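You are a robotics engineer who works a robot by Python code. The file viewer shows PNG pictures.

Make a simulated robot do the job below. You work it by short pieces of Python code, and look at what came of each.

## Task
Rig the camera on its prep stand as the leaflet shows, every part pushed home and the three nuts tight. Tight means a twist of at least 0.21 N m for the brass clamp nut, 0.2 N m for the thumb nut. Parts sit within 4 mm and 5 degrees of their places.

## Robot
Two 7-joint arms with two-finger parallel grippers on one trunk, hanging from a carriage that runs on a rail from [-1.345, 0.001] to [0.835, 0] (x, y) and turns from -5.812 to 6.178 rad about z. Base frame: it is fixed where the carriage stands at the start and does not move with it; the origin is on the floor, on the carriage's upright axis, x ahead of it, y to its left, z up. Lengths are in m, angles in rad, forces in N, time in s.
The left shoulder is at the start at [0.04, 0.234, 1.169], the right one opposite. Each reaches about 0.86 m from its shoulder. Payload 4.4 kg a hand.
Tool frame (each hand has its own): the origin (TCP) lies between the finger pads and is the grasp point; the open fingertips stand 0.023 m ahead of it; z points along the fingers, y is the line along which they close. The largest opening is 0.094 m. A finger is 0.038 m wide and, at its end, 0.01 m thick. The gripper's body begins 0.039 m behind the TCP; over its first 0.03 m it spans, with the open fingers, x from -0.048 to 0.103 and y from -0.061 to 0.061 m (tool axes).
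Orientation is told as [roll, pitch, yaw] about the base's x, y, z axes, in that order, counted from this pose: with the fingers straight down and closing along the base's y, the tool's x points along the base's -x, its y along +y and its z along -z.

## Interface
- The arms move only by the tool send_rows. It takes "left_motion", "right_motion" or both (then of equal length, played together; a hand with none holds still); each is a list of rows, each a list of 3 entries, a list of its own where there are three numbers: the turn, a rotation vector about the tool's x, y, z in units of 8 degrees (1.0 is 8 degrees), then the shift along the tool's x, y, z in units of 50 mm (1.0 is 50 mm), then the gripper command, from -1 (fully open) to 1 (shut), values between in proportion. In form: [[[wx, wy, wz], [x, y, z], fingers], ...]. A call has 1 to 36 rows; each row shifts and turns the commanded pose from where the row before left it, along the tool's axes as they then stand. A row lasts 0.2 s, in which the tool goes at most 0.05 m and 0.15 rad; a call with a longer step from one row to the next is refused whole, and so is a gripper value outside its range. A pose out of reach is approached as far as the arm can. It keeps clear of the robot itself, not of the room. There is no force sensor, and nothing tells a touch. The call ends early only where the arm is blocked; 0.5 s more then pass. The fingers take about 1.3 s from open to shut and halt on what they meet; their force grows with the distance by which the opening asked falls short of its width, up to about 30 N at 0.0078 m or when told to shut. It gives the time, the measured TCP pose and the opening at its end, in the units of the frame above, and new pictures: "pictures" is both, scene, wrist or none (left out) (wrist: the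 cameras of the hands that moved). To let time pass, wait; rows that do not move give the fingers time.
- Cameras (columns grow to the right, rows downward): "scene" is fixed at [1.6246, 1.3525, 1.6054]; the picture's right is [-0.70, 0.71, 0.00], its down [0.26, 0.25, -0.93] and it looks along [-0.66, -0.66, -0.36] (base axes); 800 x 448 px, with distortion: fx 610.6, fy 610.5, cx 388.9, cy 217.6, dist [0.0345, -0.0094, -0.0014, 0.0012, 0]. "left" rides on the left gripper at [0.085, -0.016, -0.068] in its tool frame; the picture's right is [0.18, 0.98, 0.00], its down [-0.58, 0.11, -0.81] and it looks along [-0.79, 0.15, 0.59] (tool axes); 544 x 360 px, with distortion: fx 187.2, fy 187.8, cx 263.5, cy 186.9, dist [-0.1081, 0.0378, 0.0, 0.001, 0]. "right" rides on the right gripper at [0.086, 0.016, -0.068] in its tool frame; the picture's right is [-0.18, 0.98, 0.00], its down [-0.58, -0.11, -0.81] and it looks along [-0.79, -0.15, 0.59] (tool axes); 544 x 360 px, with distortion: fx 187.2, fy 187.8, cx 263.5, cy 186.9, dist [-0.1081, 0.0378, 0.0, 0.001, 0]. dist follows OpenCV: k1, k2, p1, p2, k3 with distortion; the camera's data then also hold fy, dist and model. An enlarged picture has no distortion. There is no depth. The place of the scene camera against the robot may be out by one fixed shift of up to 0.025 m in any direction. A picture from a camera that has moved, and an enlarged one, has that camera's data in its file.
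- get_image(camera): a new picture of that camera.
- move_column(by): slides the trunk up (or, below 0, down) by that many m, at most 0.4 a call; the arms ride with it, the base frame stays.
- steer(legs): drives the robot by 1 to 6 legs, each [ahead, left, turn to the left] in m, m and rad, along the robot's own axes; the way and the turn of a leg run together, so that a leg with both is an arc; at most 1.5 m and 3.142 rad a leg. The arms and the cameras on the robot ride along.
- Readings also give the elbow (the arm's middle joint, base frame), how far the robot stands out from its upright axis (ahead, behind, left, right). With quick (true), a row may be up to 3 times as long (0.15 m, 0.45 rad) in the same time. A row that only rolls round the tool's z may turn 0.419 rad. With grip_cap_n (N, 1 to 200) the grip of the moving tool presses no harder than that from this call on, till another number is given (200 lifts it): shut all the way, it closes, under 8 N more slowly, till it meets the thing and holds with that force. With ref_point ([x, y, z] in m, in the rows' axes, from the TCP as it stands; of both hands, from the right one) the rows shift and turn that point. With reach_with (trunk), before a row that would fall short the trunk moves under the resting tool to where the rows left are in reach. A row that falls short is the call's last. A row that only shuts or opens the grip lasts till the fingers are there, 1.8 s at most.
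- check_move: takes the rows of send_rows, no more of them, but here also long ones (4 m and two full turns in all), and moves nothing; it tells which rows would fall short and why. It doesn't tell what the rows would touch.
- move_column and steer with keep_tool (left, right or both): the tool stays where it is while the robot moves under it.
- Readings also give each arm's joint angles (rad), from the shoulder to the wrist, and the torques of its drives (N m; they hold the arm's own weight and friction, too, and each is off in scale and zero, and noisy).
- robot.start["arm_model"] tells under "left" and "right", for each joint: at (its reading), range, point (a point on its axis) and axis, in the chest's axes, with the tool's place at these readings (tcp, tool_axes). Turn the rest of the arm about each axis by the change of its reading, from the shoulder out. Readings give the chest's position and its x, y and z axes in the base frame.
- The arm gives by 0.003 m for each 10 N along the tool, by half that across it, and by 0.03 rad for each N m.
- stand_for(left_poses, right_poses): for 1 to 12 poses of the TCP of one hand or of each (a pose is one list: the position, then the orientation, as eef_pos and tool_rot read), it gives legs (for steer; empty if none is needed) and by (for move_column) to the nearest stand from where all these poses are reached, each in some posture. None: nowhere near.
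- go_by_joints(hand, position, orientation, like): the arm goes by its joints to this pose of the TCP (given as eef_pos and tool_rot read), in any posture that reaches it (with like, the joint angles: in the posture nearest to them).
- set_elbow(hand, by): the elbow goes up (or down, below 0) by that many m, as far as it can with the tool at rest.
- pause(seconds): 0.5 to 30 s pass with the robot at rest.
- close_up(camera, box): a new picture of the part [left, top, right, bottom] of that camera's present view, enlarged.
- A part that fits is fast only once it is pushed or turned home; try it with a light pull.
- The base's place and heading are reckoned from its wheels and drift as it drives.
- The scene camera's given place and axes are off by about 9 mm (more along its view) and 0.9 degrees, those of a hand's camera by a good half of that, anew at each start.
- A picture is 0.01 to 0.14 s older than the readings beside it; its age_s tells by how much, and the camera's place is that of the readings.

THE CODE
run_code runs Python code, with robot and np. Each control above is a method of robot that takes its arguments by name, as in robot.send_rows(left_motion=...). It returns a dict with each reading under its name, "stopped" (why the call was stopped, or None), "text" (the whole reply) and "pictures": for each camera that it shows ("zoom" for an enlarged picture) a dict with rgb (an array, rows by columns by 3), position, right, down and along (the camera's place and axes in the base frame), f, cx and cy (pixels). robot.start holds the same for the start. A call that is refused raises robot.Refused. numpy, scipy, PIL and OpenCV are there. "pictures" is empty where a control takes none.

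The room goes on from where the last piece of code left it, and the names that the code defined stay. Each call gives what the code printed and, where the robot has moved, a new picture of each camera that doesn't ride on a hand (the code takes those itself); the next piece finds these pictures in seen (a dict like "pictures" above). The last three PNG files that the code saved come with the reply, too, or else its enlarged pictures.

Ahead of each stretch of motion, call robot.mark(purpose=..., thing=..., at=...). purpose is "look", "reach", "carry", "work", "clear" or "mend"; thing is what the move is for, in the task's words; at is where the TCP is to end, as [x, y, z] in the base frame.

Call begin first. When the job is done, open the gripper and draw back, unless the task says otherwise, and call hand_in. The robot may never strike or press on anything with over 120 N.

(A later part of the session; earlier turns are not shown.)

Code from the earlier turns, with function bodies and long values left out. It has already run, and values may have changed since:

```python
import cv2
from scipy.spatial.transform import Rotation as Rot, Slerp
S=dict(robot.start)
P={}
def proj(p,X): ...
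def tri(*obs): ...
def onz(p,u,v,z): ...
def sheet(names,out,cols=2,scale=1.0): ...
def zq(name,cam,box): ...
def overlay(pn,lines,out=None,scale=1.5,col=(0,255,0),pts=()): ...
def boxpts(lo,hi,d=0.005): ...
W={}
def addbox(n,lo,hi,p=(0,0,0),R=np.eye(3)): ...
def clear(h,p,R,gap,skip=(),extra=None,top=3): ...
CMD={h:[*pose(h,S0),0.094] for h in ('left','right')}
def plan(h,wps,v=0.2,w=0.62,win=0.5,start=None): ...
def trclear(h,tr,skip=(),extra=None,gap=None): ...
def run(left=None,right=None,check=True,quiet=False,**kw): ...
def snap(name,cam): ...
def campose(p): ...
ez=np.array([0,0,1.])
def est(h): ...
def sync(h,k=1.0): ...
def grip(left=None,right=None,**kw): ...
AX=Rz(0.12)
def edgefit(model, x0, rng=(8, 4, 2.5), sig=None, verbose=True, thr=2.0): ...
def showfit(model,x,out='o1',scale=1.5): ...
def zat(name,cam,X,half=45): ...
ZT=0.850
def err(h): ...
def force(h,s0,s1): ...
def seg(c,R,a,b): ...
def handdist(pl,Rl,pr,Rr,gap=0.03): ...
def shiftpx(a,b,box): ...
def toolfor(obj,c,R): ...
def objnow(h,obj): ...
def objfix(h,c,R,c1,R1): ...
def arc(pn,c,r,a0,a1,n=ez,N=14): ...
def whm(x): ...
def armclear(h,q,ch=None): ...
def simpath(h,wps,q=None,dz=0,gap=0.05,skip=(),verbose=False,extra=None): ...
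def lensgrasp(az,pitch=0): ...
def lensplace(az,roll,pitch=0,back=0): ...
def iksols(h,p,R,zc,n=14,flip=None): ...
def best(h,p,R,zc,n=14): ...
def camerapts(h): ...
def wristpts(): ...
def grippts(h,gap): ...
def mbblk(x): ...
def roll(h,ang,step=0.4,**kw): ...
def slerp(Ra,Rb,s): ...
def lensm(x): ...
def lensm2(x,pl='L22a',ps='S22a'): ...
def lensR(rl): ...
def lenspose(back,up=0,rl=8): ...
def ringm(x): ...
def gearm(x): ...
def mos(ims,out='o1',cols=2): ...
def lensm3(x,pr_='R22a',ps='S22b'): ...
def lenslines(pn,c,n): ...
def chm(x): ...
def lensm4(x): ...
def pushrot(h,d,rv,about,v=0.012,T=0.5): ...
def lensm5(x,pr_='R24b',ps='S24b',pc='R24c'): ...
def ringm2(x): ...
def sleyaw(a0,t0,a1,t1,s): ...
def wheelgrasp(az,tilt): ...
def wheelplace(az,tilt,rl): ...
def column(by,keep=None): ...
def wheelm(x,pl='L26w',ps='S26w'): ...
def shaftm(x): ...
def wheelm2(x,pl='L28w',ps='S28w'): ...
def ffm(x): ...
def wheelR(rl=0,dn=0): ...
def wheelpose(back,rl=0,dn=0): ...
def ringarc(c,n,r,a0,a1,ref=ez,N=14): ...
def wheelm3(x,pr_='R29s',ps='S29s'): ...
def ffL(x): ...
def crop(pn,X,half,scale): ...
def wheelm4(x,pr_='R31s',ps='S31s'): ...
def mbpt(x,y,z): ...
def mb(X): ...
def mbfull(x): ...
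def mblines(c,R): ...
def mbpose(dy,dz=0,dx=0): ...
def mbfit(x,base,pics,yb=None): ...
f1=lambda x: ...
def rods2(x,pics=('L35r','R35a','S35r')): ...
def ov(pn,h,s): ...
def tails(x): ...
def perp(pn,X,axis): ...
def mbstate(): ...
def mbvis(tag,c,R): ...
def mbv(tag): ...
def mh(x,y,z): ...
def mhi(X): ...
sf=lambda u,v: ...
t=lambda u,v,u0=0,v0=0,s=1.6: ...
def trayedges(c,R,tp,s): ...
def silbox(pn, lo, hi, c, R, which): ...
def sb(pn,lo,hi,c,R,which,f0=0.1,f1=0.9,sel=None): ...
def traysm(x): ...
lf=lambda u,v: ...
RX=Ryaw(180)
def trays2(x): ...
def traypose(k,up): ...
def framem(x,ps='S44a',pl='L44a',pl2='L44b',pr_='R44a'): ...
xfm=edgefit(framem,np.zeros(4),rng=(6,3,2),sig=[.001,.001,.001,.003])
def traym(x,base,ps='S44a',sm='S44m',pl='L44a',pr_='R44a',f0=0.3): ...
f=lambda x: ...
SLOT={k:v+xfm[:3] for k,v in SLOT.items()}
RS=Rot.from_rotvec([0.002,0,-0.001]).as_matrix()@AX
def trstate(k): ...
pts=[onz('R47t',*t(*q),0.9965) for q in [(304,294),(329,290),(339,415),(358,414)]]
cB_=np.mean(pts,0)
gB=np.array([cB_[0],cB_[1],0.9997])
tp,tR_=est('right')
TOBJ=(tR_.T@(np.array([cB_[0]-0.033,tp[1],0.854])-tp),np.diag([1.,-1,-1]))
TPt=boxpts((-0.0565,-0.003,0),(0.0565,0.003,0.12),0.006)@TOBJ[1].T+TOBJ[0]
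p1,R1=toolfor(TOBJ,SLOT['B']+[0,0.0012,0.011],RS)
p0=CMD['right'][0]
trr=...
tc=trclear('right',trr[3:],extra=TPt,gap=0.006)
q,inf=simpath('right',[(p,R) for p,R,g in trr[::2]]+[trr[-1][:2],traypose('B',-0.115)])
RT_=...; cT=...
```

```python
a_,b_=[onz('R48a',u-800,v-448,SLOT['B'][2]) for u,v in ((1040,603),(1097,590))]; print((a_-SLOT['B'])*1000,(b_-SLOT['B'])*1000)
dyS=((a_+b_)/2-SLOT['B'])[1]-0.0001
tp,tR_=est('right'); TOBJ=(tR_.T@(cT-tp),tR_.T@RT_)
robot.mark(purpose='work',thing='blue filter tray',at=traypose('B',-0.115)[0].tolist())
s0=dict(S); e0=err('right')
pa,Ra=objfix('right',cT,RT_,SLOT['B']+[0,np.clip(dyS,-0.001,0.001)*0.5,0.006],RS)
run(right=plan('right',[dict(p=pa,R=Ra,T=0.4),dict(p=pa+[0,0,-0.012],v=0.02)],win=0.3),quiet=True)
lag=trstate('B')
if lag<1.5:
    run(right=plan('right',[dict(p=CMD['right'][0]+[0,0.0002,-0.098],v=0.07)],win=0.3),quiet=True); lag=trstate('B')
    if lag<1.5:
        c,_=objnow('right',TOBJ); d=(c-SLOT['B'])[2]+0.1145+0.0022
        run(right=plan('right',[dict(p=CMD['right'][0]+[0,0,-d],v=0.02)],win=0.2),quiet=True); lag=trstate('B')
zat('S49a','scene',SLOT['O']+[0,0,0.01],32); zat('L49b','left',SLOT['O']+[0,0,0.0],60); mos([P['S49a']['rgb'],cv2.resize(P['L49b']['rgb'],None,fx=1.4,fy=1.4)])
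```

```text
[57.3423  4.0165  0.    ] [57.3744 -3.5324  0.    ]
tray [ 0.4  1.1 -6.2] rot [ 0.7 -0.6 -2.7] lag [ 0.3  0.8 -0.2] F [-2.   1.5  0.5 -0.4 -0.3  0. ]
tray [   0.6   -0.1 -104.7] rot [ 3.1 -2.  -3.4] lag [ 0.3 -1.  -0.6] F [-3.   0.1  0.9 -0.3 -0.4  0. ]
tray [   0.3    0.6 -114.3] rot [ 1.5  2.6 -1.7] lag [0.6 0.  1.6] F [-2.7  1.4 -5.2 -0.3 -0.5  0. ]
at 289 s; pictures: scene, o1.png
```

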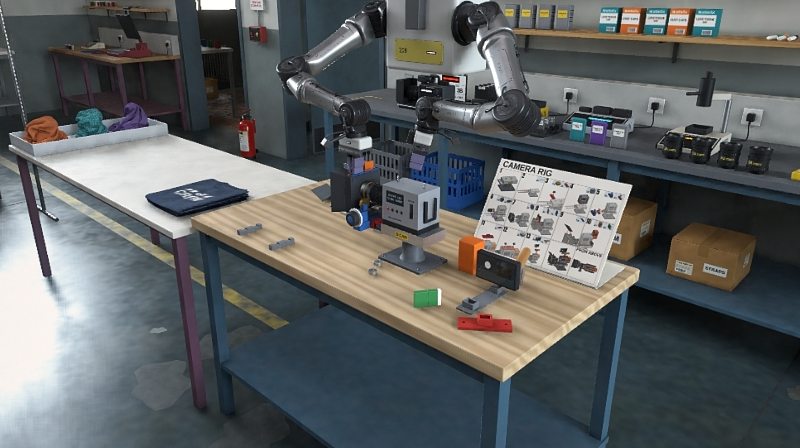

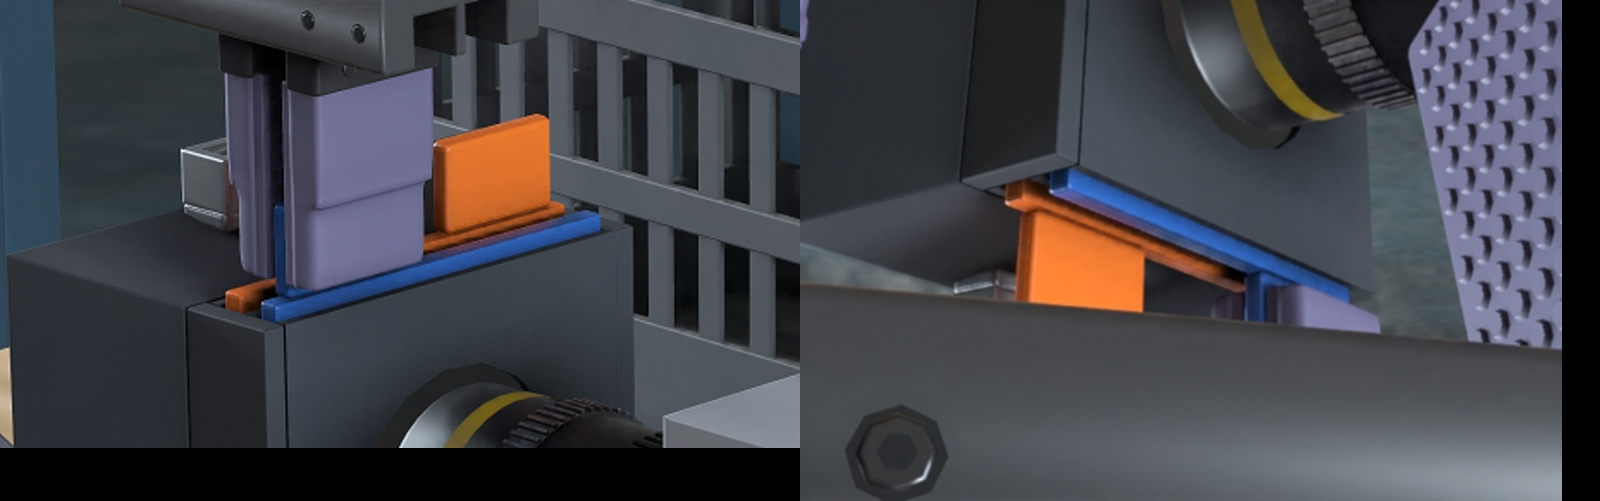

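```python
u6=lambda u,v,u0=0,v0=0:t(u,v,u0,v0,1.6)
A1,e=tri(('R47f',*u6(881,75,870.4)),('Sfil',*sf(311,725)),('R41g',*u6(1158,115,870.4))); print('wide +y',A1,e)
A2,e=tri(('R47f',*u6(1301,201,870.4)),('Sfil',*sf(86,500)),('R32f',*u6(1520,125,870.4))); print('wide -y',A2,e)
B2,e=tri(('R47f',*u6(1141,393,870.4)),('Sfil',*sf(396,373)),('R42f',*u6(1414,340,870.4)),('R32f',*u6(1435,437,870.4))); print('narrow -y',B2,e)
B1,e=tri(('R47t',*u6(545,233)),('R42g',*u6(108,661,0,572.8))); print('narrow +y',B1,e)
print(np.linalg.norm(A1-A2),np.linalg.norm(B1-B2),np.linalg.norm((A1+A2-B1-B2)/2))
for n,q in dict(t1=(224,914),t2=(478,989),t0=(223,875)).items(): print(n,onz('R42g',*u6(*q,0,572.8),0.853))
vis=[]
for n,p in P.items():
    if p['cam']=='scene': continue
    try:
        C,Rc=campose(p); X=np.array([0.10,-0.42,0.865]); z=(X-C)@Rc[:,2]; u,v=proj(p,X)
        if z>0.05 and 0<u<p['rgb'].shape[1] and 0<v<p['rgb'].shape[0] and np.degrees(np.arccos(z/np.linalg.norm(X-C)))<65 and p['f']>300: vis.append(n)
    except Exception as e: pass
print(vis)
sheet([n for n in ('R9d','R11c','R15b','R15c','L13c','R1b') if n in P],'o1',cols=3,scale=1.1)
```

```text
wide +y [ 0.2064 -0.3788  0.8526] [0.51 0.87 1.25]
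wide -y [ 0.145  -0.5259  0.8527] [0.72 0.74 0.64]
narrow -y [ 0.0928 -0.4847  0.8776] [1.23 1.18 0.35 0.79]
narrow +y [ 0.1388 -0.3722  0.8748] [0.08 0.08]
0.1594148530217823 0.1216425938452508 0.06863470334756253
t1 [ 0.103  -0.4031  0.853 ]
t2 [ 0.0883 -0.4382  0.853 ]
t0 [ 0.1075 -0.4015  0.853 ]
['R1b', 'R9d', 'R9e', 'R11c', 'R11d', 'L13c', 'R15b', 'R15c', 'R32d', 'R32e', 'R32f', 'R33a', 'R34a', 'L41f', 'R41f', 'R41g', 'R42t', 'R42f', 'R42g', 'L42f', 'L43f', 'R47t', 'R47f']
at 289 s; pictures: o1.png
```

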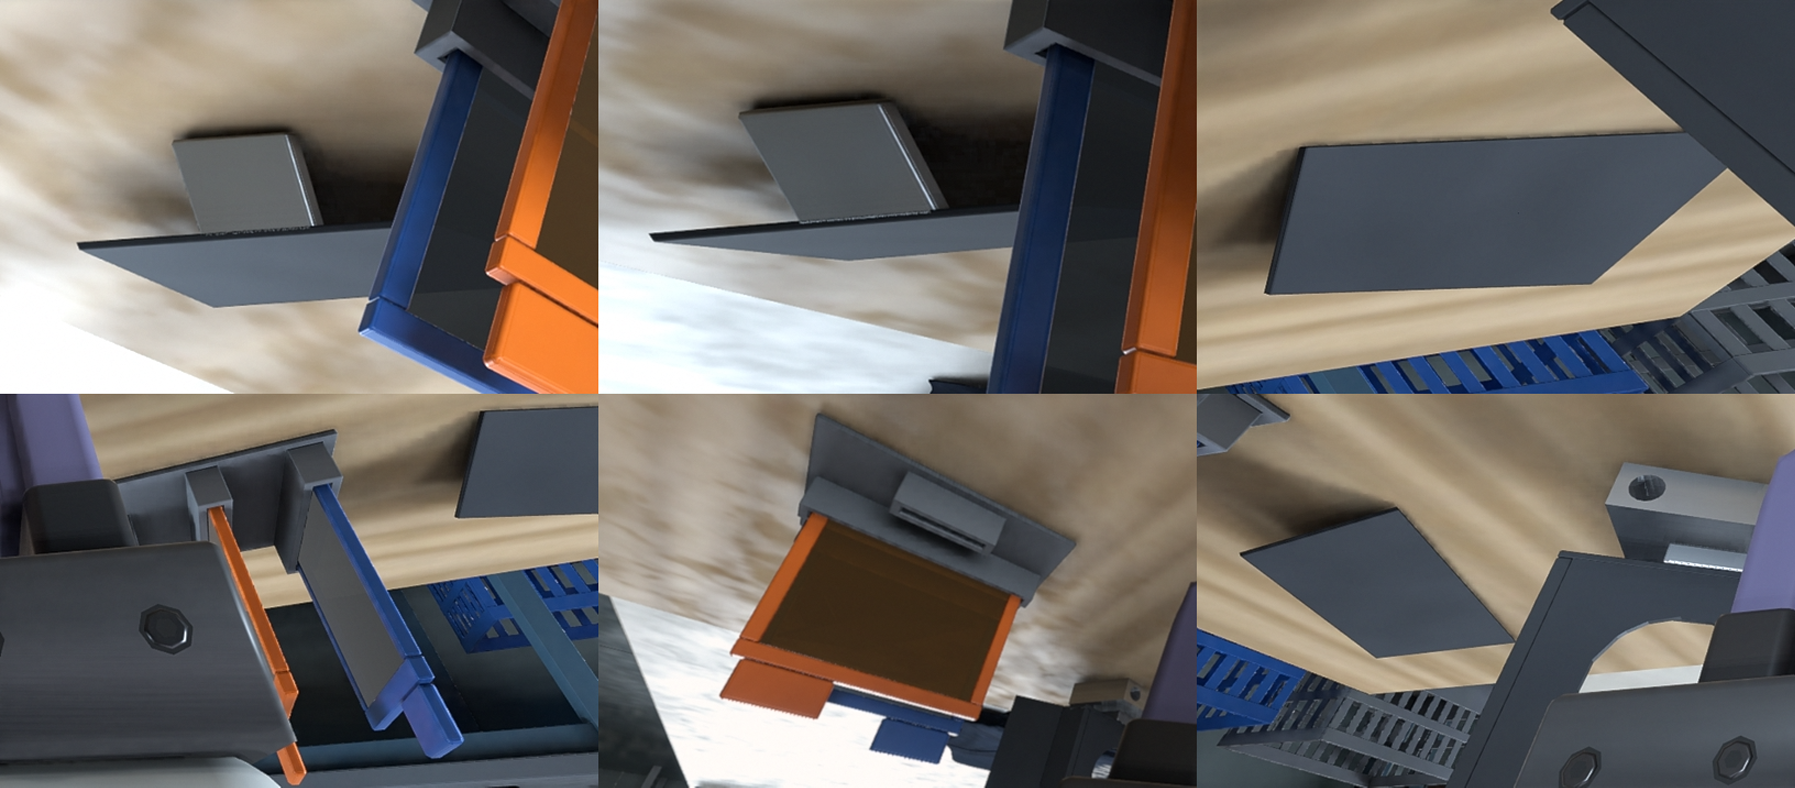

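```python
def flagframe(x):
    # returns c (tongue tip centre), R with z up along tongue, y toward the rear (outer face), as mounted
    eh=np.array([np.cos(x[2]),np.sin(x[2]),0]); b=x[3]
    z=-eh*np.cos(b)+ez*np.sin(b); y=eh*np.sin(b)+ez*np.cos(b)
    return np.array([x[0],x[1],ZT+x[4]]),np.array([np.cross(y,z),y,z]).T
def flaggeo(g):
    tw,tt,TL,al,PL,wn,ww,pt=g
    v=np.array([0,-np.cos(al),np.sin(al)]); n=np.array([0,np.sin(al),np.cos(al)]); o=np.array([0,tt,TL])
    top=[o+[s*wn,0,0] for s in (1,-1)]+[o+v*PL+[s*ww,0,0] for s in (-1,1)]
    return np.array(top),n,v
def flagm(x):
    c,R=flagframe(x[:5]); g=x[5:]; tw,tt,TL,al,PL,wn,ww,pt=g; top,n,v=flaggeo(g); bot=top-n*pt
    e=lambda pn,a,b,f0=0.1,f1=0.9:(pn,seg(c,R,np.array(a)+(np.array(b)-a)*f0,np.array(a)+(np.array(b)-a)*f1)); A=np.array
    sp=1 if R[1,0]>0 else -1   # sign of flag x that points to +y
    iN={1:0,-1:1}; iW={1:3,-1:2}; Np,Nm,Wp,Wm=iN[sp],iN[-sp],iW[sp],iW[-sp]; o=[]
    o+=[e('R47f',top[Nm],top[Wm]),e('R47f',top[Wp],top[Wm]),e('R47f',top[Np],top[Nm],0.2,0.95),e('R32f',top[Nm],top[Wm]),e('R15b',top[Np],top[Nm]),e('R15b',bot[Np],bot[Wp]),e('R15b',top[Nm],top[Wm],0.1,0.6)]
    o+=[e('Sfil',top[Nm],top[Wm]),e('Sfil',top[Nm],top[Np],0.05,0.5),e('Sfil',bot[Wm],bot[Wp]),e('R42f',top[Nm],top[Wm],0.05,0.7),e('R42g',bot[Np],bot[Nm],0.03,0.2),e('R42g',top[Np],top[Nm],0.03,0.6)]
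    o+=[e('R9d',top[Nm],top[Wm]),e('R9d',bot[Nm],bot[Np],0.03,0.28),e('R11c',top[Nm],top[Wm]),e('R11c',bot[Nm],bot[Np],0.03,0.28),e('R11c',top[Wm],top[Wp],0.03,0.3)]
    for pn in ('R9d','R11c'):
        o+=[e(pn,A([-sp*tw,tt,0]),A([-sp*tw,tt,TL]),0.15,0.75),e(pn,A([-tw,tt,0]),A([tw,tt,0])),e(pn,A([sp*tw,-tt,0]),A([sp*tw,-tt,TL]),0.3,0.8)]
    o+=[e('R42g',A([sp*tw,tt,0]),A([-sp*tw,tt,0]),0.08,0.6),e('R42g',A([sp*tw,-tt,0]),A([sp*tw,-tt,TL]),0.15,0.6),e('R42g',A([sp*tw,tt,0]),A([sp*tw,tt,TL]),0.15,0.7)]
    return o
x0=[0.0975,-0.4215,np.radians(157.4),np.radians(43),0.002, 0.019,0.0028,0.030,np.radians(27),0.0686,0.061,0.08,0.003]
xfl=edgefit(flagm,x0,rng=(14,8,4,2),sig=[.003,.003,.02,.1,.001,.001,.0003,.003,.1,.002,.002,.002,.0003])
by={}
for pn,L in flagm(xfl): by.setdefault(pn,[]).append(L)
mos([overlay(pn,L,None,1 if pn[0]=='R' else 0.7) for pn,L in by.items()],cols=3); print(np.degrees(xfl[[2,3,8]]))
```

```text
fit [ 0.098  -0.4196  2.7388  0.8306  0.0034  0.0198  0.0021  0.031   0.3937  0.0696  0.0628  0.0788  0.0014] med|r| [0.9, 0.4, 0.2, 0.3, 1.1, 0.5, 0.4, 1.2, 0.1, 0.4, 0.2, 0.3, 1.1, 0.9, 0.3, 0.7, 0.2, None, 0.3, 0.2, 1.2, 0.4, 0.2, 1.9, 0.2, 0.4, 0.2]
[156.9233  47.5904  22.5602]
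at 289 s; pictures: o1.png
```

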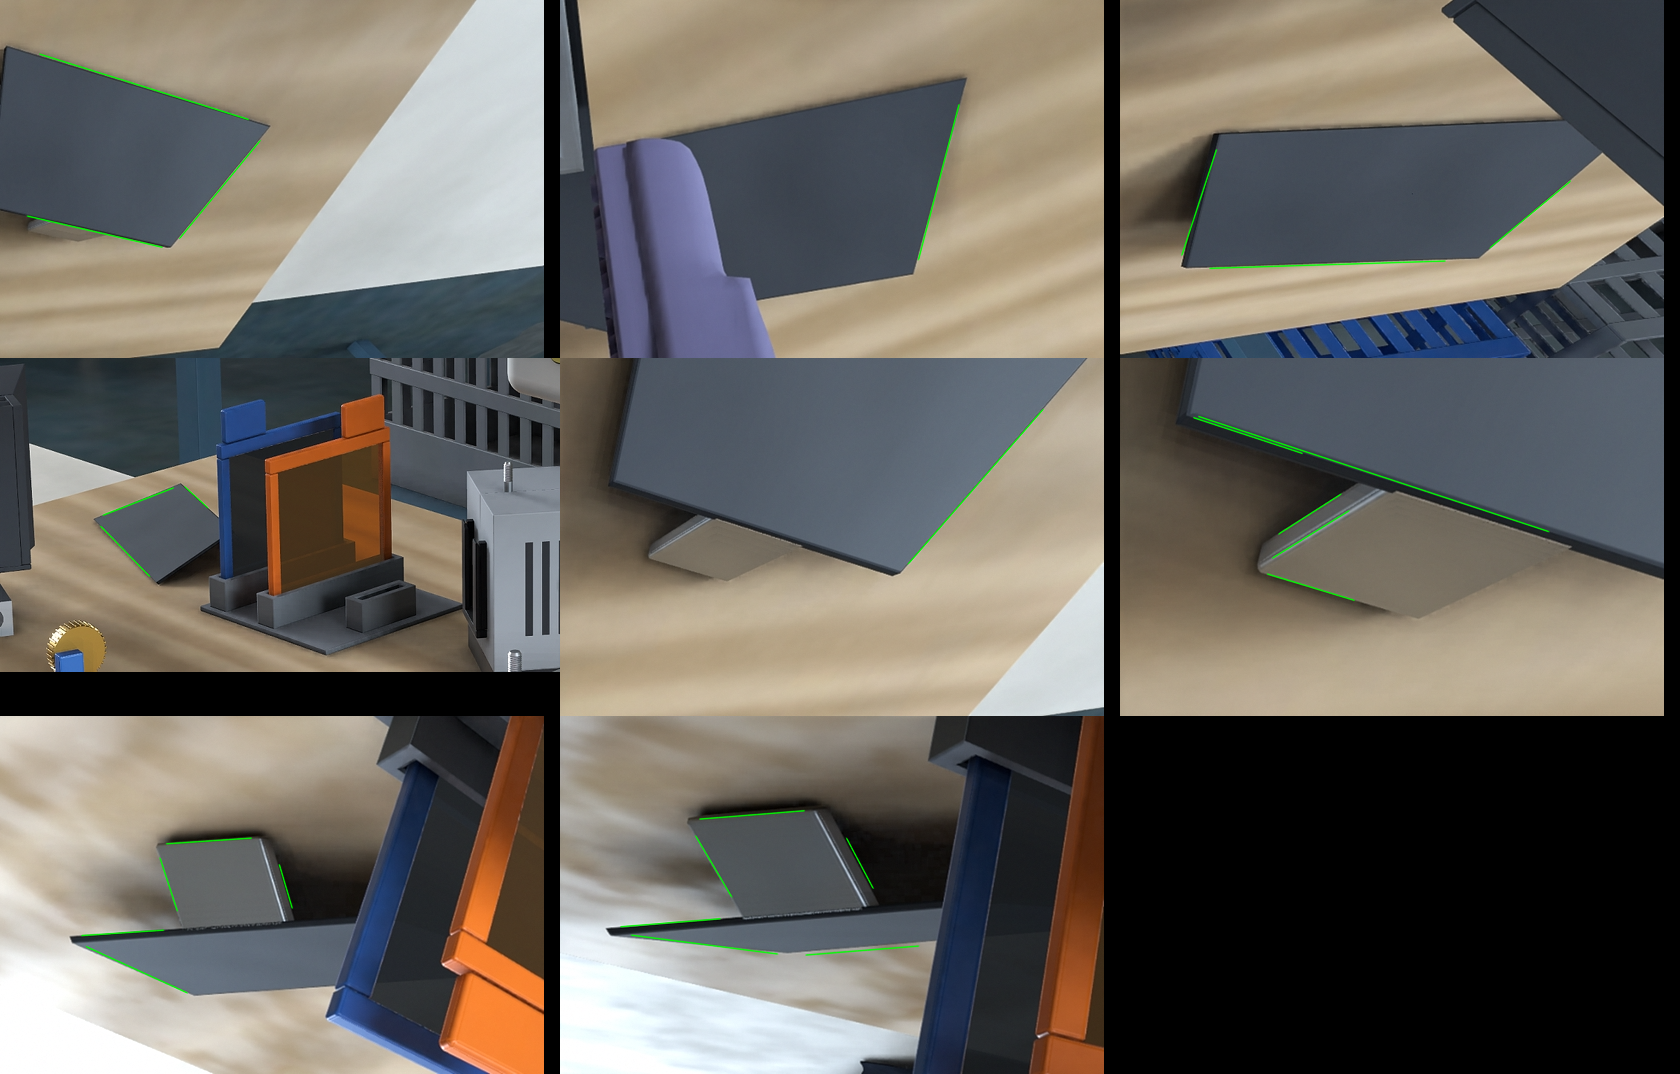

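```python
addbox('trayB',(-0.057,-0.003,-0.1145),(0.057,0.003,0.005),SLOT['B'],AX); addbox('tabB',(0.014,-0.003,0),(0.052,0.003,0.029),SLOT['B'],AX)
SHOE=mh(0.0006,-0.0871,0.179)+xfm[:3]*[1,1,0]
def flaggrasp(x,U=0.047,tl=3):
    c,R=flagframe(x[:5]); top,n,v=flaggeo(x[5:]); eh=np.array([np.cos(x[2]),np.sin(x[2]),0]); eu=R[:,0]
    N=c+R@((top[0]+top[1])/2); Wd=c+R@((top[2]+top[3])/2); a=np.radians(tl)
    yy=eh*np.cos(a)+ez*np.sin(a); xx=-eu; zz=np.cross(xx,yy); Rt=np.array([xx,yy,zz]).T
    tip=np.r_[Wd[:2],ZT+0.010*np.sin(a)]+eu*U; L=(N-Wd)@yy
    return tip+yy*L/2-zz*0.023,Rt,L
pf,Rf,Lf=flaggrasp(xfl); print(pf,Rf,Lf)
cF,RF=flagframe(xfl[:5]); FOBJ=(Rf.T@(cF-pf),Rf.T@RF)
def flagpose(up): return toolfor(FOBJ,SHOE+[0,0,up],RS)
pm,Rm=flagpose(-0.015); print(pm,Rm); print(clear('right',pm,Rm,Lf,top=5)); print(clear('right',pm,Rm,Lf+0.012,top=3))
print(handdist(*CMD['left'][:2],pm,Rm,0.07))
pc=CMD['right'][0]
for dz in (0,0.05):
    q,inf=simpath('right',[(pc+[0,0,0.06],RX),((0.33,-0.15,1.16),sleyaw(360,0,247,0,0.25)),((0.2,-0.36,1.02),sleyaw(360,0,247,0,0.85)),(pf+[0,0,0.06],Rf),(pf,Rf)],dz=dz); print(np.round(q,2),inf)
    q,inf=simpath('right',[(pf+[0,0,0.08],Rf),((0.3,-0.28,1.08),slerp(Rf,Rm,0.4)),(pm+[0,-0.06,0.07],slerp(Rf,Rm,0.95)),(pm+[0,0,0.04],Rm),(pm,Rm)],q=q,dz=dz,verbose=True); print(np.round(q,2),inf)
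print(robot.start['arm_model']['right']['range'])
```

```text
[ 0.165  -0.397   0.8752] [[-0.392  -0.9187 -0.0481]
 [-0.92    0.3914  0.0205]
 [ 0.      0.0523 -0.9986]] 0.06665739426464815
[ 0.4135 -0.0533  1.1465] [[-1.     -0.0008  0.0007]
 [-0.0011  0.7739 -0.6333]
 [-0.     -0.6333 -0.7739]]
[(3.6, 'mbshoe', [0.019, 0.037, 0.018]), (7.5, 'mbhood', [0.019, 0.043, 0.023]), (34.1, 'tabB', [0.02, 0.047, -0.025]), (38.4, 'mbframe', [0.02, 0.047, 0.0]), (39.7, 'trayO', [0.02, 0.047, 0.0])]
[(3.6, 'mbshoe', [0.019, 0.043, 0.023]), (3.7, 'mbhood', [0.019, 0.049, 0.023]), (28.1, 'tabB', [0.02, 0.053, -0.025])]
0.0932838811880868
[ 0.37  1.06 -1.71  1.62  0.55 -0.59  0.01] {'err': 0.0, 'lim': 0.22, 'j6': 0.59, 'arm': (0.139, 'fholder'), 'trav': 6.9}
[ 0.165 -0.397  0.955] [ 0.41  1.24 -1.69  1.91  0.55 -0.71  0.01] elb [ 0.1  -0.58  1.38] err 0.0000 (np.float64(0.21183261850206322), 'fholder')
[ 0.3  -0.28  1.08] [ 0.63  0.99 -1.46  2.2   0.6  -1.55  0.58] elb [ 0.18 -0.53  1.34] err 0.0000 (np.float64(0.2029216016656374), 'mbshoe')
[ 0.414 -0.113  1.217] [ 1.38  0.33 -1.86  1.88  1.29 -1.95  1.56] elb [ 0.4  -0.33  1.44] err 0.0000 (np.float64(0.19227674013797552), 'tabB')
[ 0.414 -0.053  1.187] [ 1.36  0.13 -1.93  1.69  1.35 -1.9   1.64] elb [ 0.4  -0.25  1.43] err 0.0000 (np.float64(0.15621579379008196), 'tabB')
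[ 0.414 -0.053  1.147] [ 1.29  0.11 -1.96  1.61  1.28 -1.86  1.62] elb [ 0.4  -0.25  1.41] err 0.0000 (np.float64(0.11641572924781274), 'tabB')
[ 1.29  0.11 -1.96  1.61  1.28 -1.86  1.62] {'err': 0.0, 'lim': 0.04, 'j6': 0.65, 'arm': (0.116, 'tabB'), 'trav': 8.4}
[ 0.3   0.94 -1.66  1.41  0.59 -0.51 -0.07] {'err': 0.0, 'lim': 0.34, 'j6': 0.51, 'arm': (0.139, 'fholder'), 'trav': 6.6}
[ 0.165 -0.397  0.955] [ 0.33  1.13 -1.63  1.74  0.55 -0.65 -0.02] elb [ 0.1  -0.56  1.39] err 0.0000 (np.float64(0.2118325663558249), 'fholder')
[ 0.3  -0.28  1.08] [ 0.5   0.94 -1.4   2.06  0.51 -1.48  0.53] elb [ 0.16 -0.52  1.36] err 0.0000 (np.float64(0.20292118566556372), 'mbshoe')
[ 0.414 -0.113  1.217] [ 1.21  0.33 -1.79  1.8   1.12 -1.99  1.49] elb [ 0.38 -0.33  1.43] err 0.0000 (np.float64(0.19227672194350984), 'tabB')
[ 0.414 -0.053  1.187] [ 1.19  0.14 -1.86  1.59  1.17 -1.94  1.57] elb [ 0.39 -0.26  1.42] err 0.0000 (np.float64(0.15621579245848974), 'tabB')
[ 0.414 -0.053  1.147] [ 1.12  0.12 -1.88  1.5   1.1  -1.89  1.53] elb [ 0.37 -0.25  1.4 ] err 0.0000 (np.float64(0.11641561683915766), 'tabB')
[ 1.12  0.12 -1.88  1.5   1.1  -1.89  1.53] {'err': 0.0, 'lim': 0.02, 'j6': 0.58, 'arm': (0.116, 'tabB'), 'trav': 8.3}
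[[-1.15192, 2.96706], [-0.40143, 2.56563], [-2.56563, 2.56563], [0.03491, 2.51327], [-2.86234, 2.86234], [-2.00713, 2.00713], [-3.00197, 3.00197]]
at 289 s; pictures: none, as the robot has not moved
```

```python
pf,Rf,Lf=flaggrasp(xfl,0.048)
robot.mark(purpose='clear',thing='blue filter tray',at=(CMD['right'][0]+[0,0,0.05]).tolist())
run(right=plan('right',[dict(p=CMD['right'][0]+[0,0,0.0016],T=0.2)],win=0.1),quiet=True)
grip(right=0.018)
pc=CMD['right'][0]
trr=plan('right',[dict(p=pc+[0,0,0.05],v=0.12),dict(p=(0.35,-0.13,1.17),R=sleyaw(360,0,247,0,0.25),g=0.04),dict(p=(0.20,-0.36,1.0),R=sleyaw(360,0,247,0,0.85),g=0.08),dict(p=pf+[0,0,0.05],R=Rf,g=0.085,v=0.15)],v=0.2,w=0.7,win=0.5)
print(len(trr),trclear('right',trr[2:]))
robot.mark(purpose='reach',thing='flag',at=pf.tolist())
run(right=trr)
snap('R50','right'); zat('S50f','scene',[0.15,-0.44,0.88],35); zat('S50a','scene',SLOT['O']+[0,-0.01,0.01],32)
sheet(['S50f','S50a'],'o1')
```

```text
grip t 290.4 None 0.0698 0.0177
21 [(14.7, 'tabB', 0, [0.019, -0.009, 0.023]), (30.0, 'mbshoe', 1, [0.0, 0.021, 0.023]), (30.3, 'tabO', 0, [-0.019, 0.009, 0.023]), (35.3, 'mbhood', 0, [0.019, 0.019, 0.023])]
t 295.1 rows 21
right p [ 0.1656 -0.3961  0.9258] err mm [0.2 0.  0.6] rot mrad [-1.1  0.1 -1. ] gap 0.0842 
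   q [0.405, 1.178, -1.705, 1.819, 0.541, -0.672, 0.026] tq [6.53, 13.55, 2.85, 2.05, -0.05, 0.01, -0.02] elb [0.1038, -0.5716, 1.3575]
at 295 s; pictures: scene, R50.png, o1.png
```

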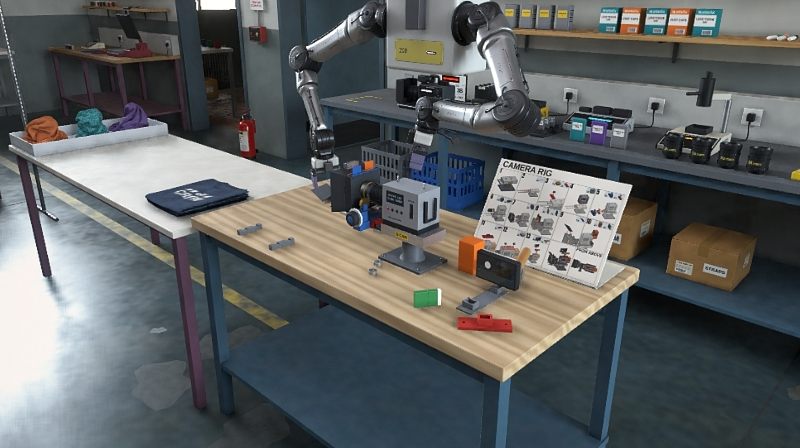

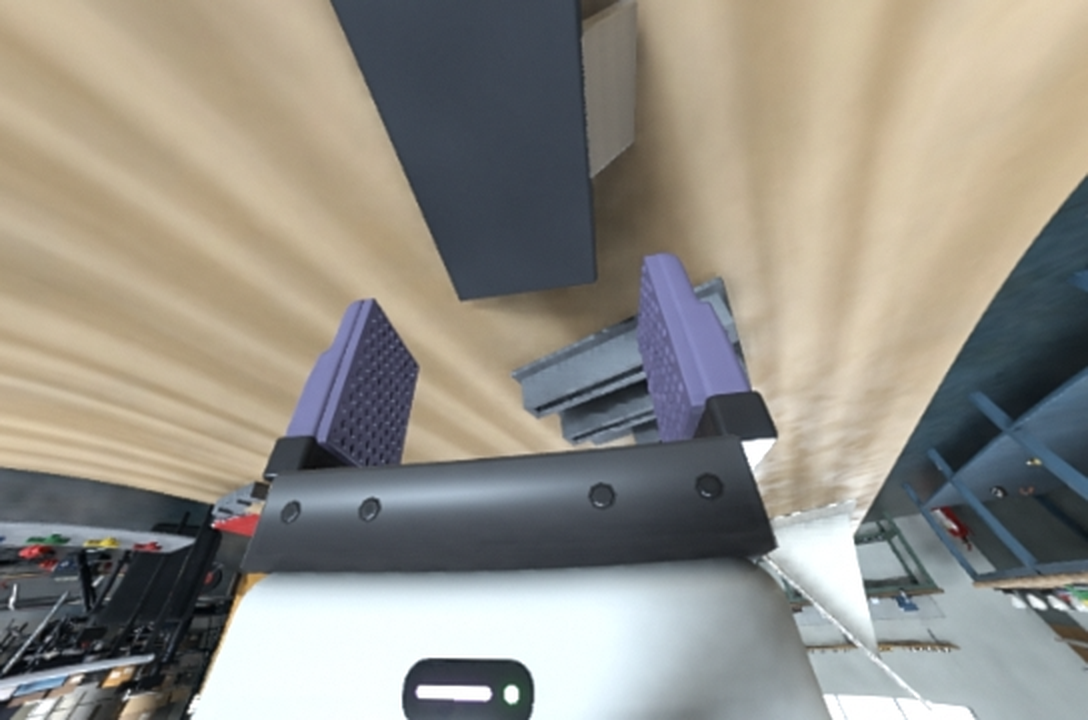

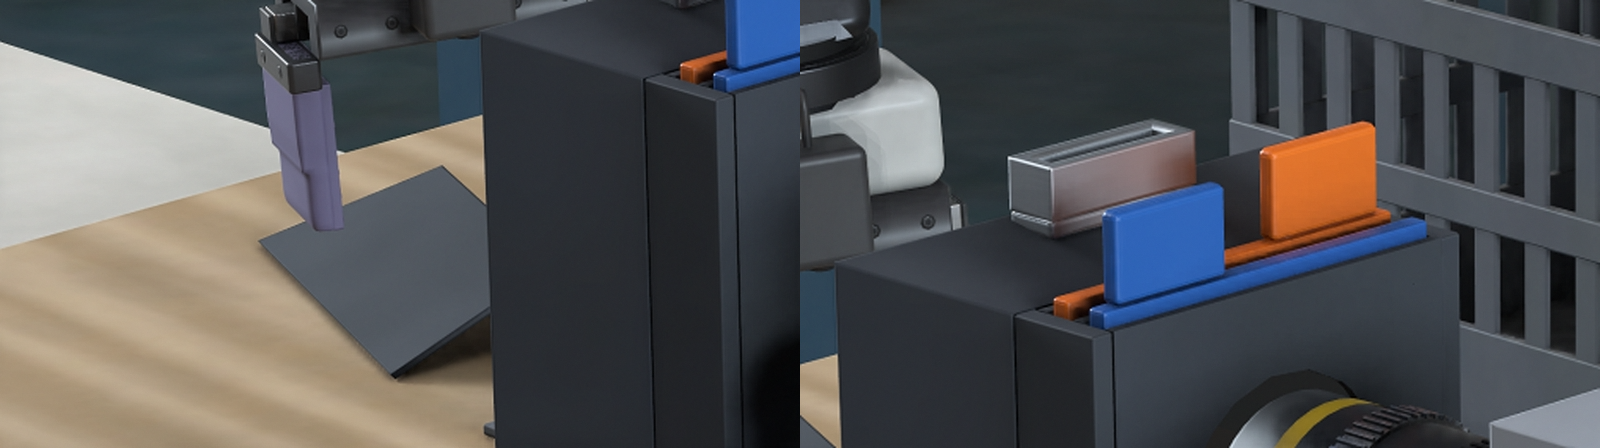

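```python
zq('R50a','right',[140,0,380,165]); zq('R50b','right',[270,0,370,100])
Wc=cF+RF@flaggeo(xfl[5:])[0][3]
zat('S50g','scene',Wc+[0,0,0.005],10)
def flagm2(x):
    o=flagm(x)
    c,R=flagframe(x[:5]); g=x[5:]; tw,tt,TL,al,PL,wn,ww,pt=g; top,n,v=flaggeo(g); A=np.array
    e=lambda pn,a,b,f0=0.1,f1=0.9:(pn,seg(c,R,np.array(a)+(np.array(b)-a)*f0,np.array(a)+(np.array(b)-a)*f1))
    o2=[e('R50a',top[3],top[2],0.03,0.5),e('R50a',top[0],top[3]),e('R50a',top[0],top[1],0.03,0.3),e('R50a',top[0],top[1],0.36,0.55),e('R50b',A([tw,tt,0]),A([tw,tt,TL]),0.1,0.8),e('R50b',A([tw,tt,0]),A([-tw,tt,0]),0.1,0.7)]
    return o+o2+o2
xf2=edgefit(flagm2,xfl,rng=(6,4,2),sig=[.002,.002,.02,.05,.0005,.0005,.0003,.002,.05,.002,.002,.002,.0003],verbose=True); print(np.degrees(xf2[[2,3,8]]))
by={}
for pn,L in flagm2(xf2): by.setdefault(pn,[]).append(L)
mos([overlay('R50a',by['R50a'],None,1.5),overlay('R50b',by['R50b'],None,1.5),cv2.resize(P['S50g']['rgb'][120:330,300:560],None,fx=2.5,fy=2.5,interpolation=cv2.INTER_CUBIC),cv2.resize(P['R15b']['rgb'][100:300,20:200],None,fx=2.6,fy=2.6,interpolation=cv2.INTER_CUBIC)])
print(flaggrasp(xf2,0.048))
```

```text
fit [ 0.098  -0.4198  2.7401  0.8292  0.0033  0.0199  0.0021  0.0311  0.3952  0.0696  0.0625  0.0786  0.0016] med|r| [0.8, 0.7, 0.1, 0.4, 0.9, 0.8, 0.4, 1.2, 0.4, 0.2, 0.4, 0.2, 1.7, 0.8, 0.2, 0.9, 0.1, None, 0.6, 0.0, 0.9, 0.7, 0.3, 1.7, 0.4, 0.5, 0.6, 0.2, 0.4, 0.2, 1.8, None, 0.5, 0.2, 0.4, 0.2, 1.8, None, 0.5]
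[156.9938  47.512   22.6414]
(array([ 0.1654, -0.3963,  0.8752]), array([[-0.3908, -0.9192, -0.0482],
       [-0.9205,  0.3903,  0.0205],
       [-0.    ,  0.0523, -0.9986]]), np.float64(0.0666125042453827))
at 295 s; pictures: o1.png
```

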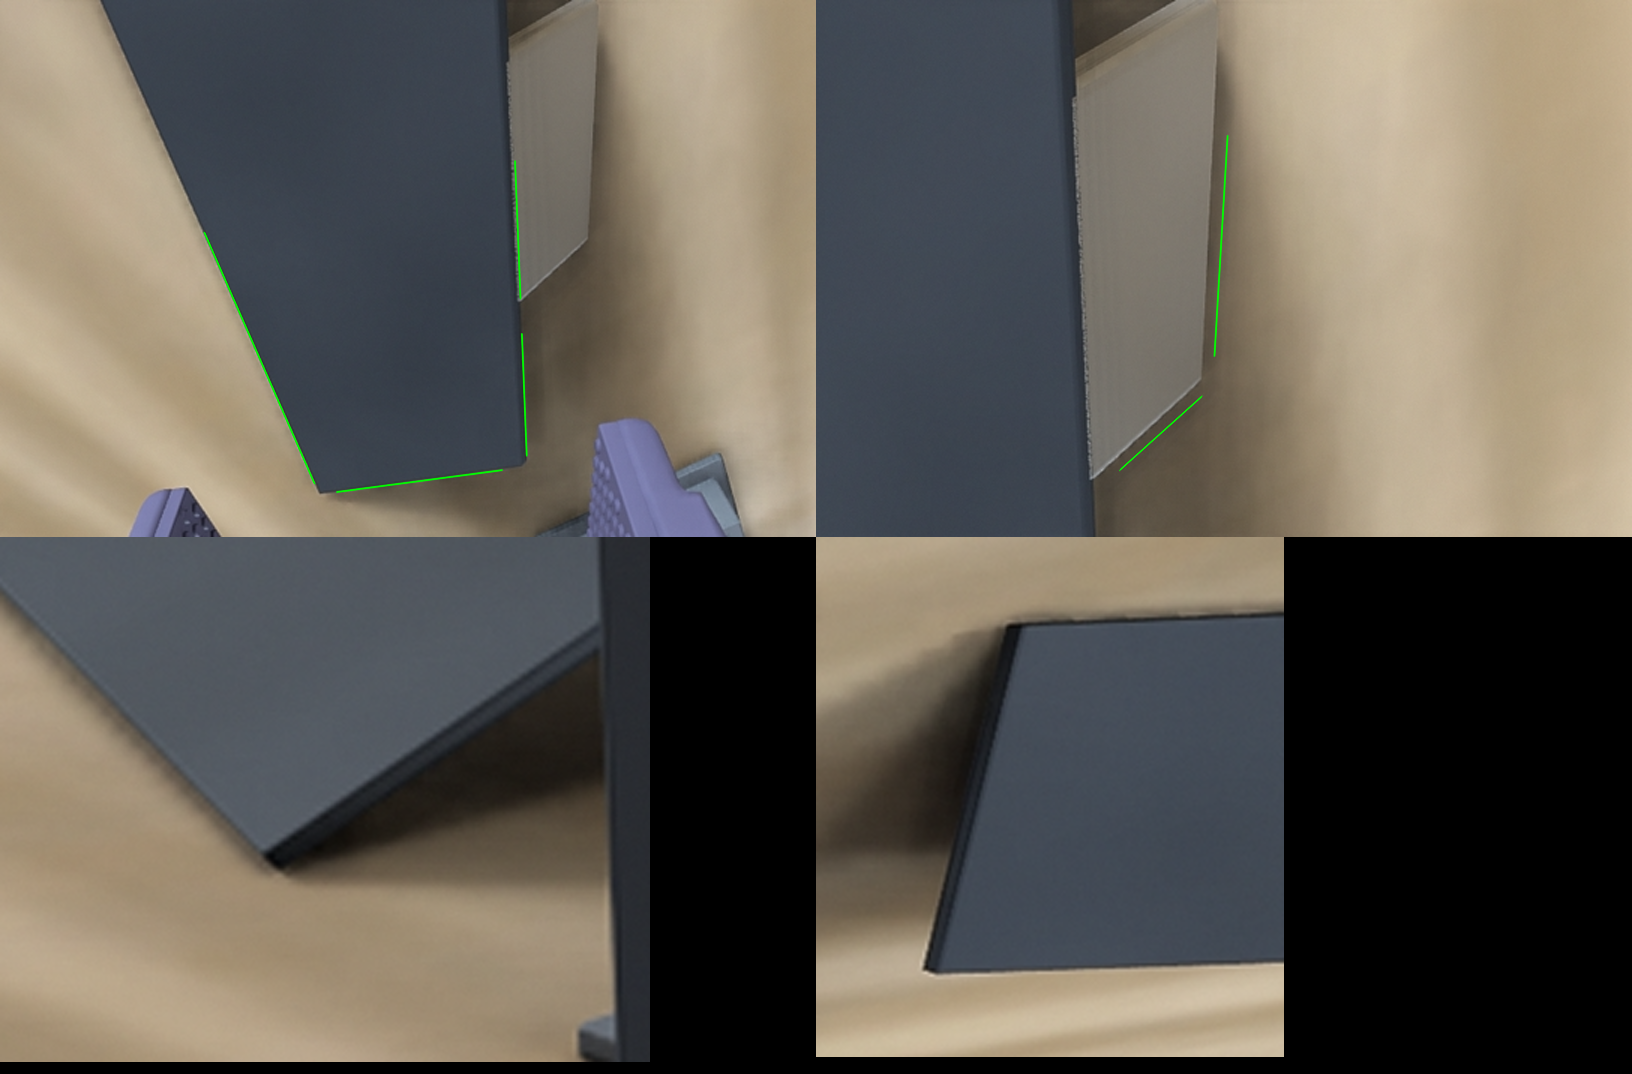

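```python
pf,Rf,Lf=flaggrasp(xf2,0.048,1.5)
sync('right')
s0=dict(S)
run(right=plan('right',[dict(p=pf+[0,0,0.012],R=Rf,g=0.079,v=0.07),dict(p=pf+[0,0,0.0006],v=0.02)],win=0.3))
tp,tR_=est('right'); g_=S['right_finger_gap']
print((tp-pf)*1000,Rot.from_matrix(tR_@Rf.T).as_rotvec(),force('right',s0,S))
print([round(float((tp+tR_@np.array([sx*0.019,-g_/2,0.023]))[2]-ZT)*1000,2) for sx in (1,-1)])
zat('S51g','scene',tp+tR_@np.array([0,-g_/2,0.023]),10); zat('R51a','right',tp+tR_@np.array([0.005,-g_/2+0.003,0.023]),32)
mos([cv2.resize(P['S51g']['rgb'][100:350,240:560],None,fx=2.5,fy=2.5,interpolation=cv2.INTER_CUBIC),cv2.resize(P['R51a']['rgb'],None,fx=1.6,fy=1.6)])
```

```text
sync right [0.9 0.1 1.5] [-0.2 -0.2 -2.1]
t 297.1 rows 8
right p [ 0.1645 -0.3974  0.8744] err mm [-0.5 -1.2 -0.3] rot mrad [-4.4 -2.7 -3.3] gap 0.0794 
   q [0.342, 1.065, -1.688, 1.634, 0.476, -0.597, 0.063] tq [6.48, 13.28, 1.88, 1.78, 0.15, 0.09, 0.03] elb [0.1068, -0.545, 1.3235]
[-0.1733 -1.2292  0.4846] [-0.0029 -0.0026 -0.0036] [-0.7 -0.1 -2.1  0.1  0.1 -0.1]
[0.74, 0.68]
at 297 s; pictures: scene, o1.png
```

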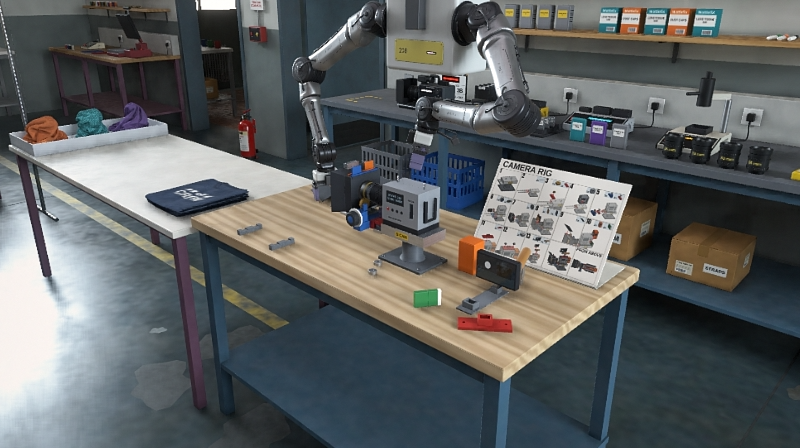

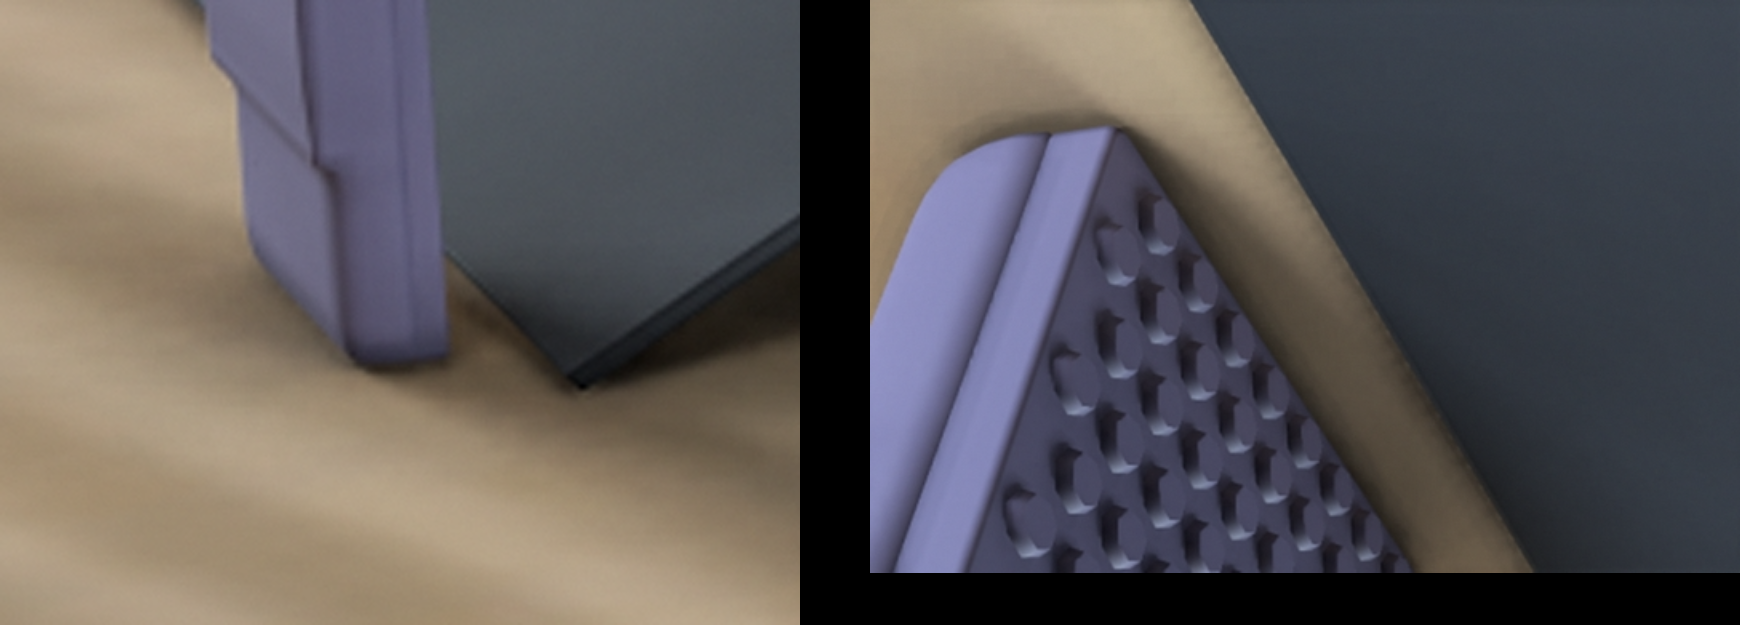

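```python
box_=P['S51g']['box']; s1=dict(S)
run(right=plan('right',[dict(p=CMD['right'][0]+[0,0,-0.001],T=0.2)],win=0.1),quiet=True)
zq('S52g','scene',box_); print(shiftpx('S51g','S52g',(330,120,410,200)),force('right',s1,S),(est('right')[0]-tp)*1000,P['S52g']['f'])
```

```text
[0.02 0.13] [ 0.1 -0.  -2.7 -0.1 -0.1 -0. ] [ 0.012  -0.0444 -0.0831] 9468.2
at 298 s; pictures: scene, 1117_zoom.png
```

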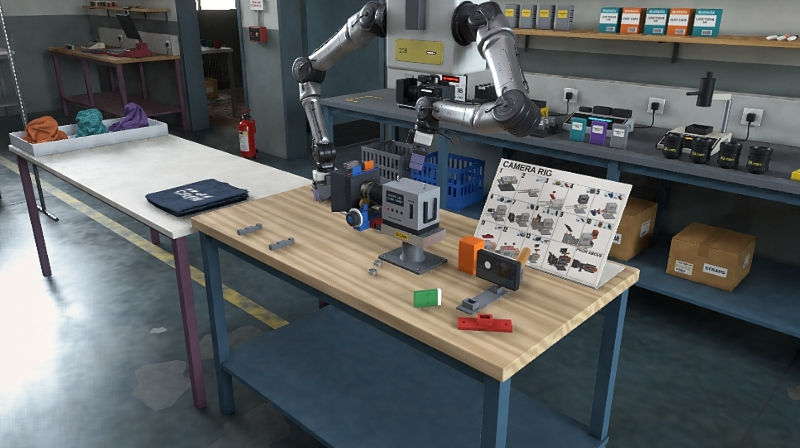

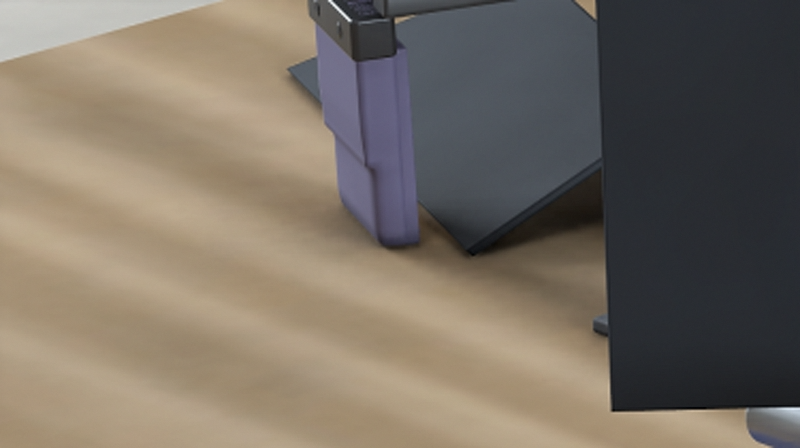

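```python
run(right=plan('right',[dict(p=CMD['right'][0]+[0,0,0.0011],T=0.2)],win=0.1),quiet=True)
grip(right=0.0,grip_cap_n=12)
tp,tR_=est('right'); print((tp-pf)*1000,force('right',s0,S))
zq('S53g','scene',box_); zq('R53a','right',[140,0,400,185]); zq('R53b','right',[270,0,370,100])
mos([P['S53g']['rgb'],cv2.resize(P['R53a']['rgb'],None,fx=1.5,fy=1.5),cv2.resize(P['R53b']['rgb'],None,fx=1.5,fy=1.5)])
```

```text
grip t 299.6 None 0.0698 0.0656
[-0.227  -1.3672  0.4132] [-0.7 -0.7 -4.7  0.1 -0.  -0. ]
at 300 s; pictures: scene, o1.png
```

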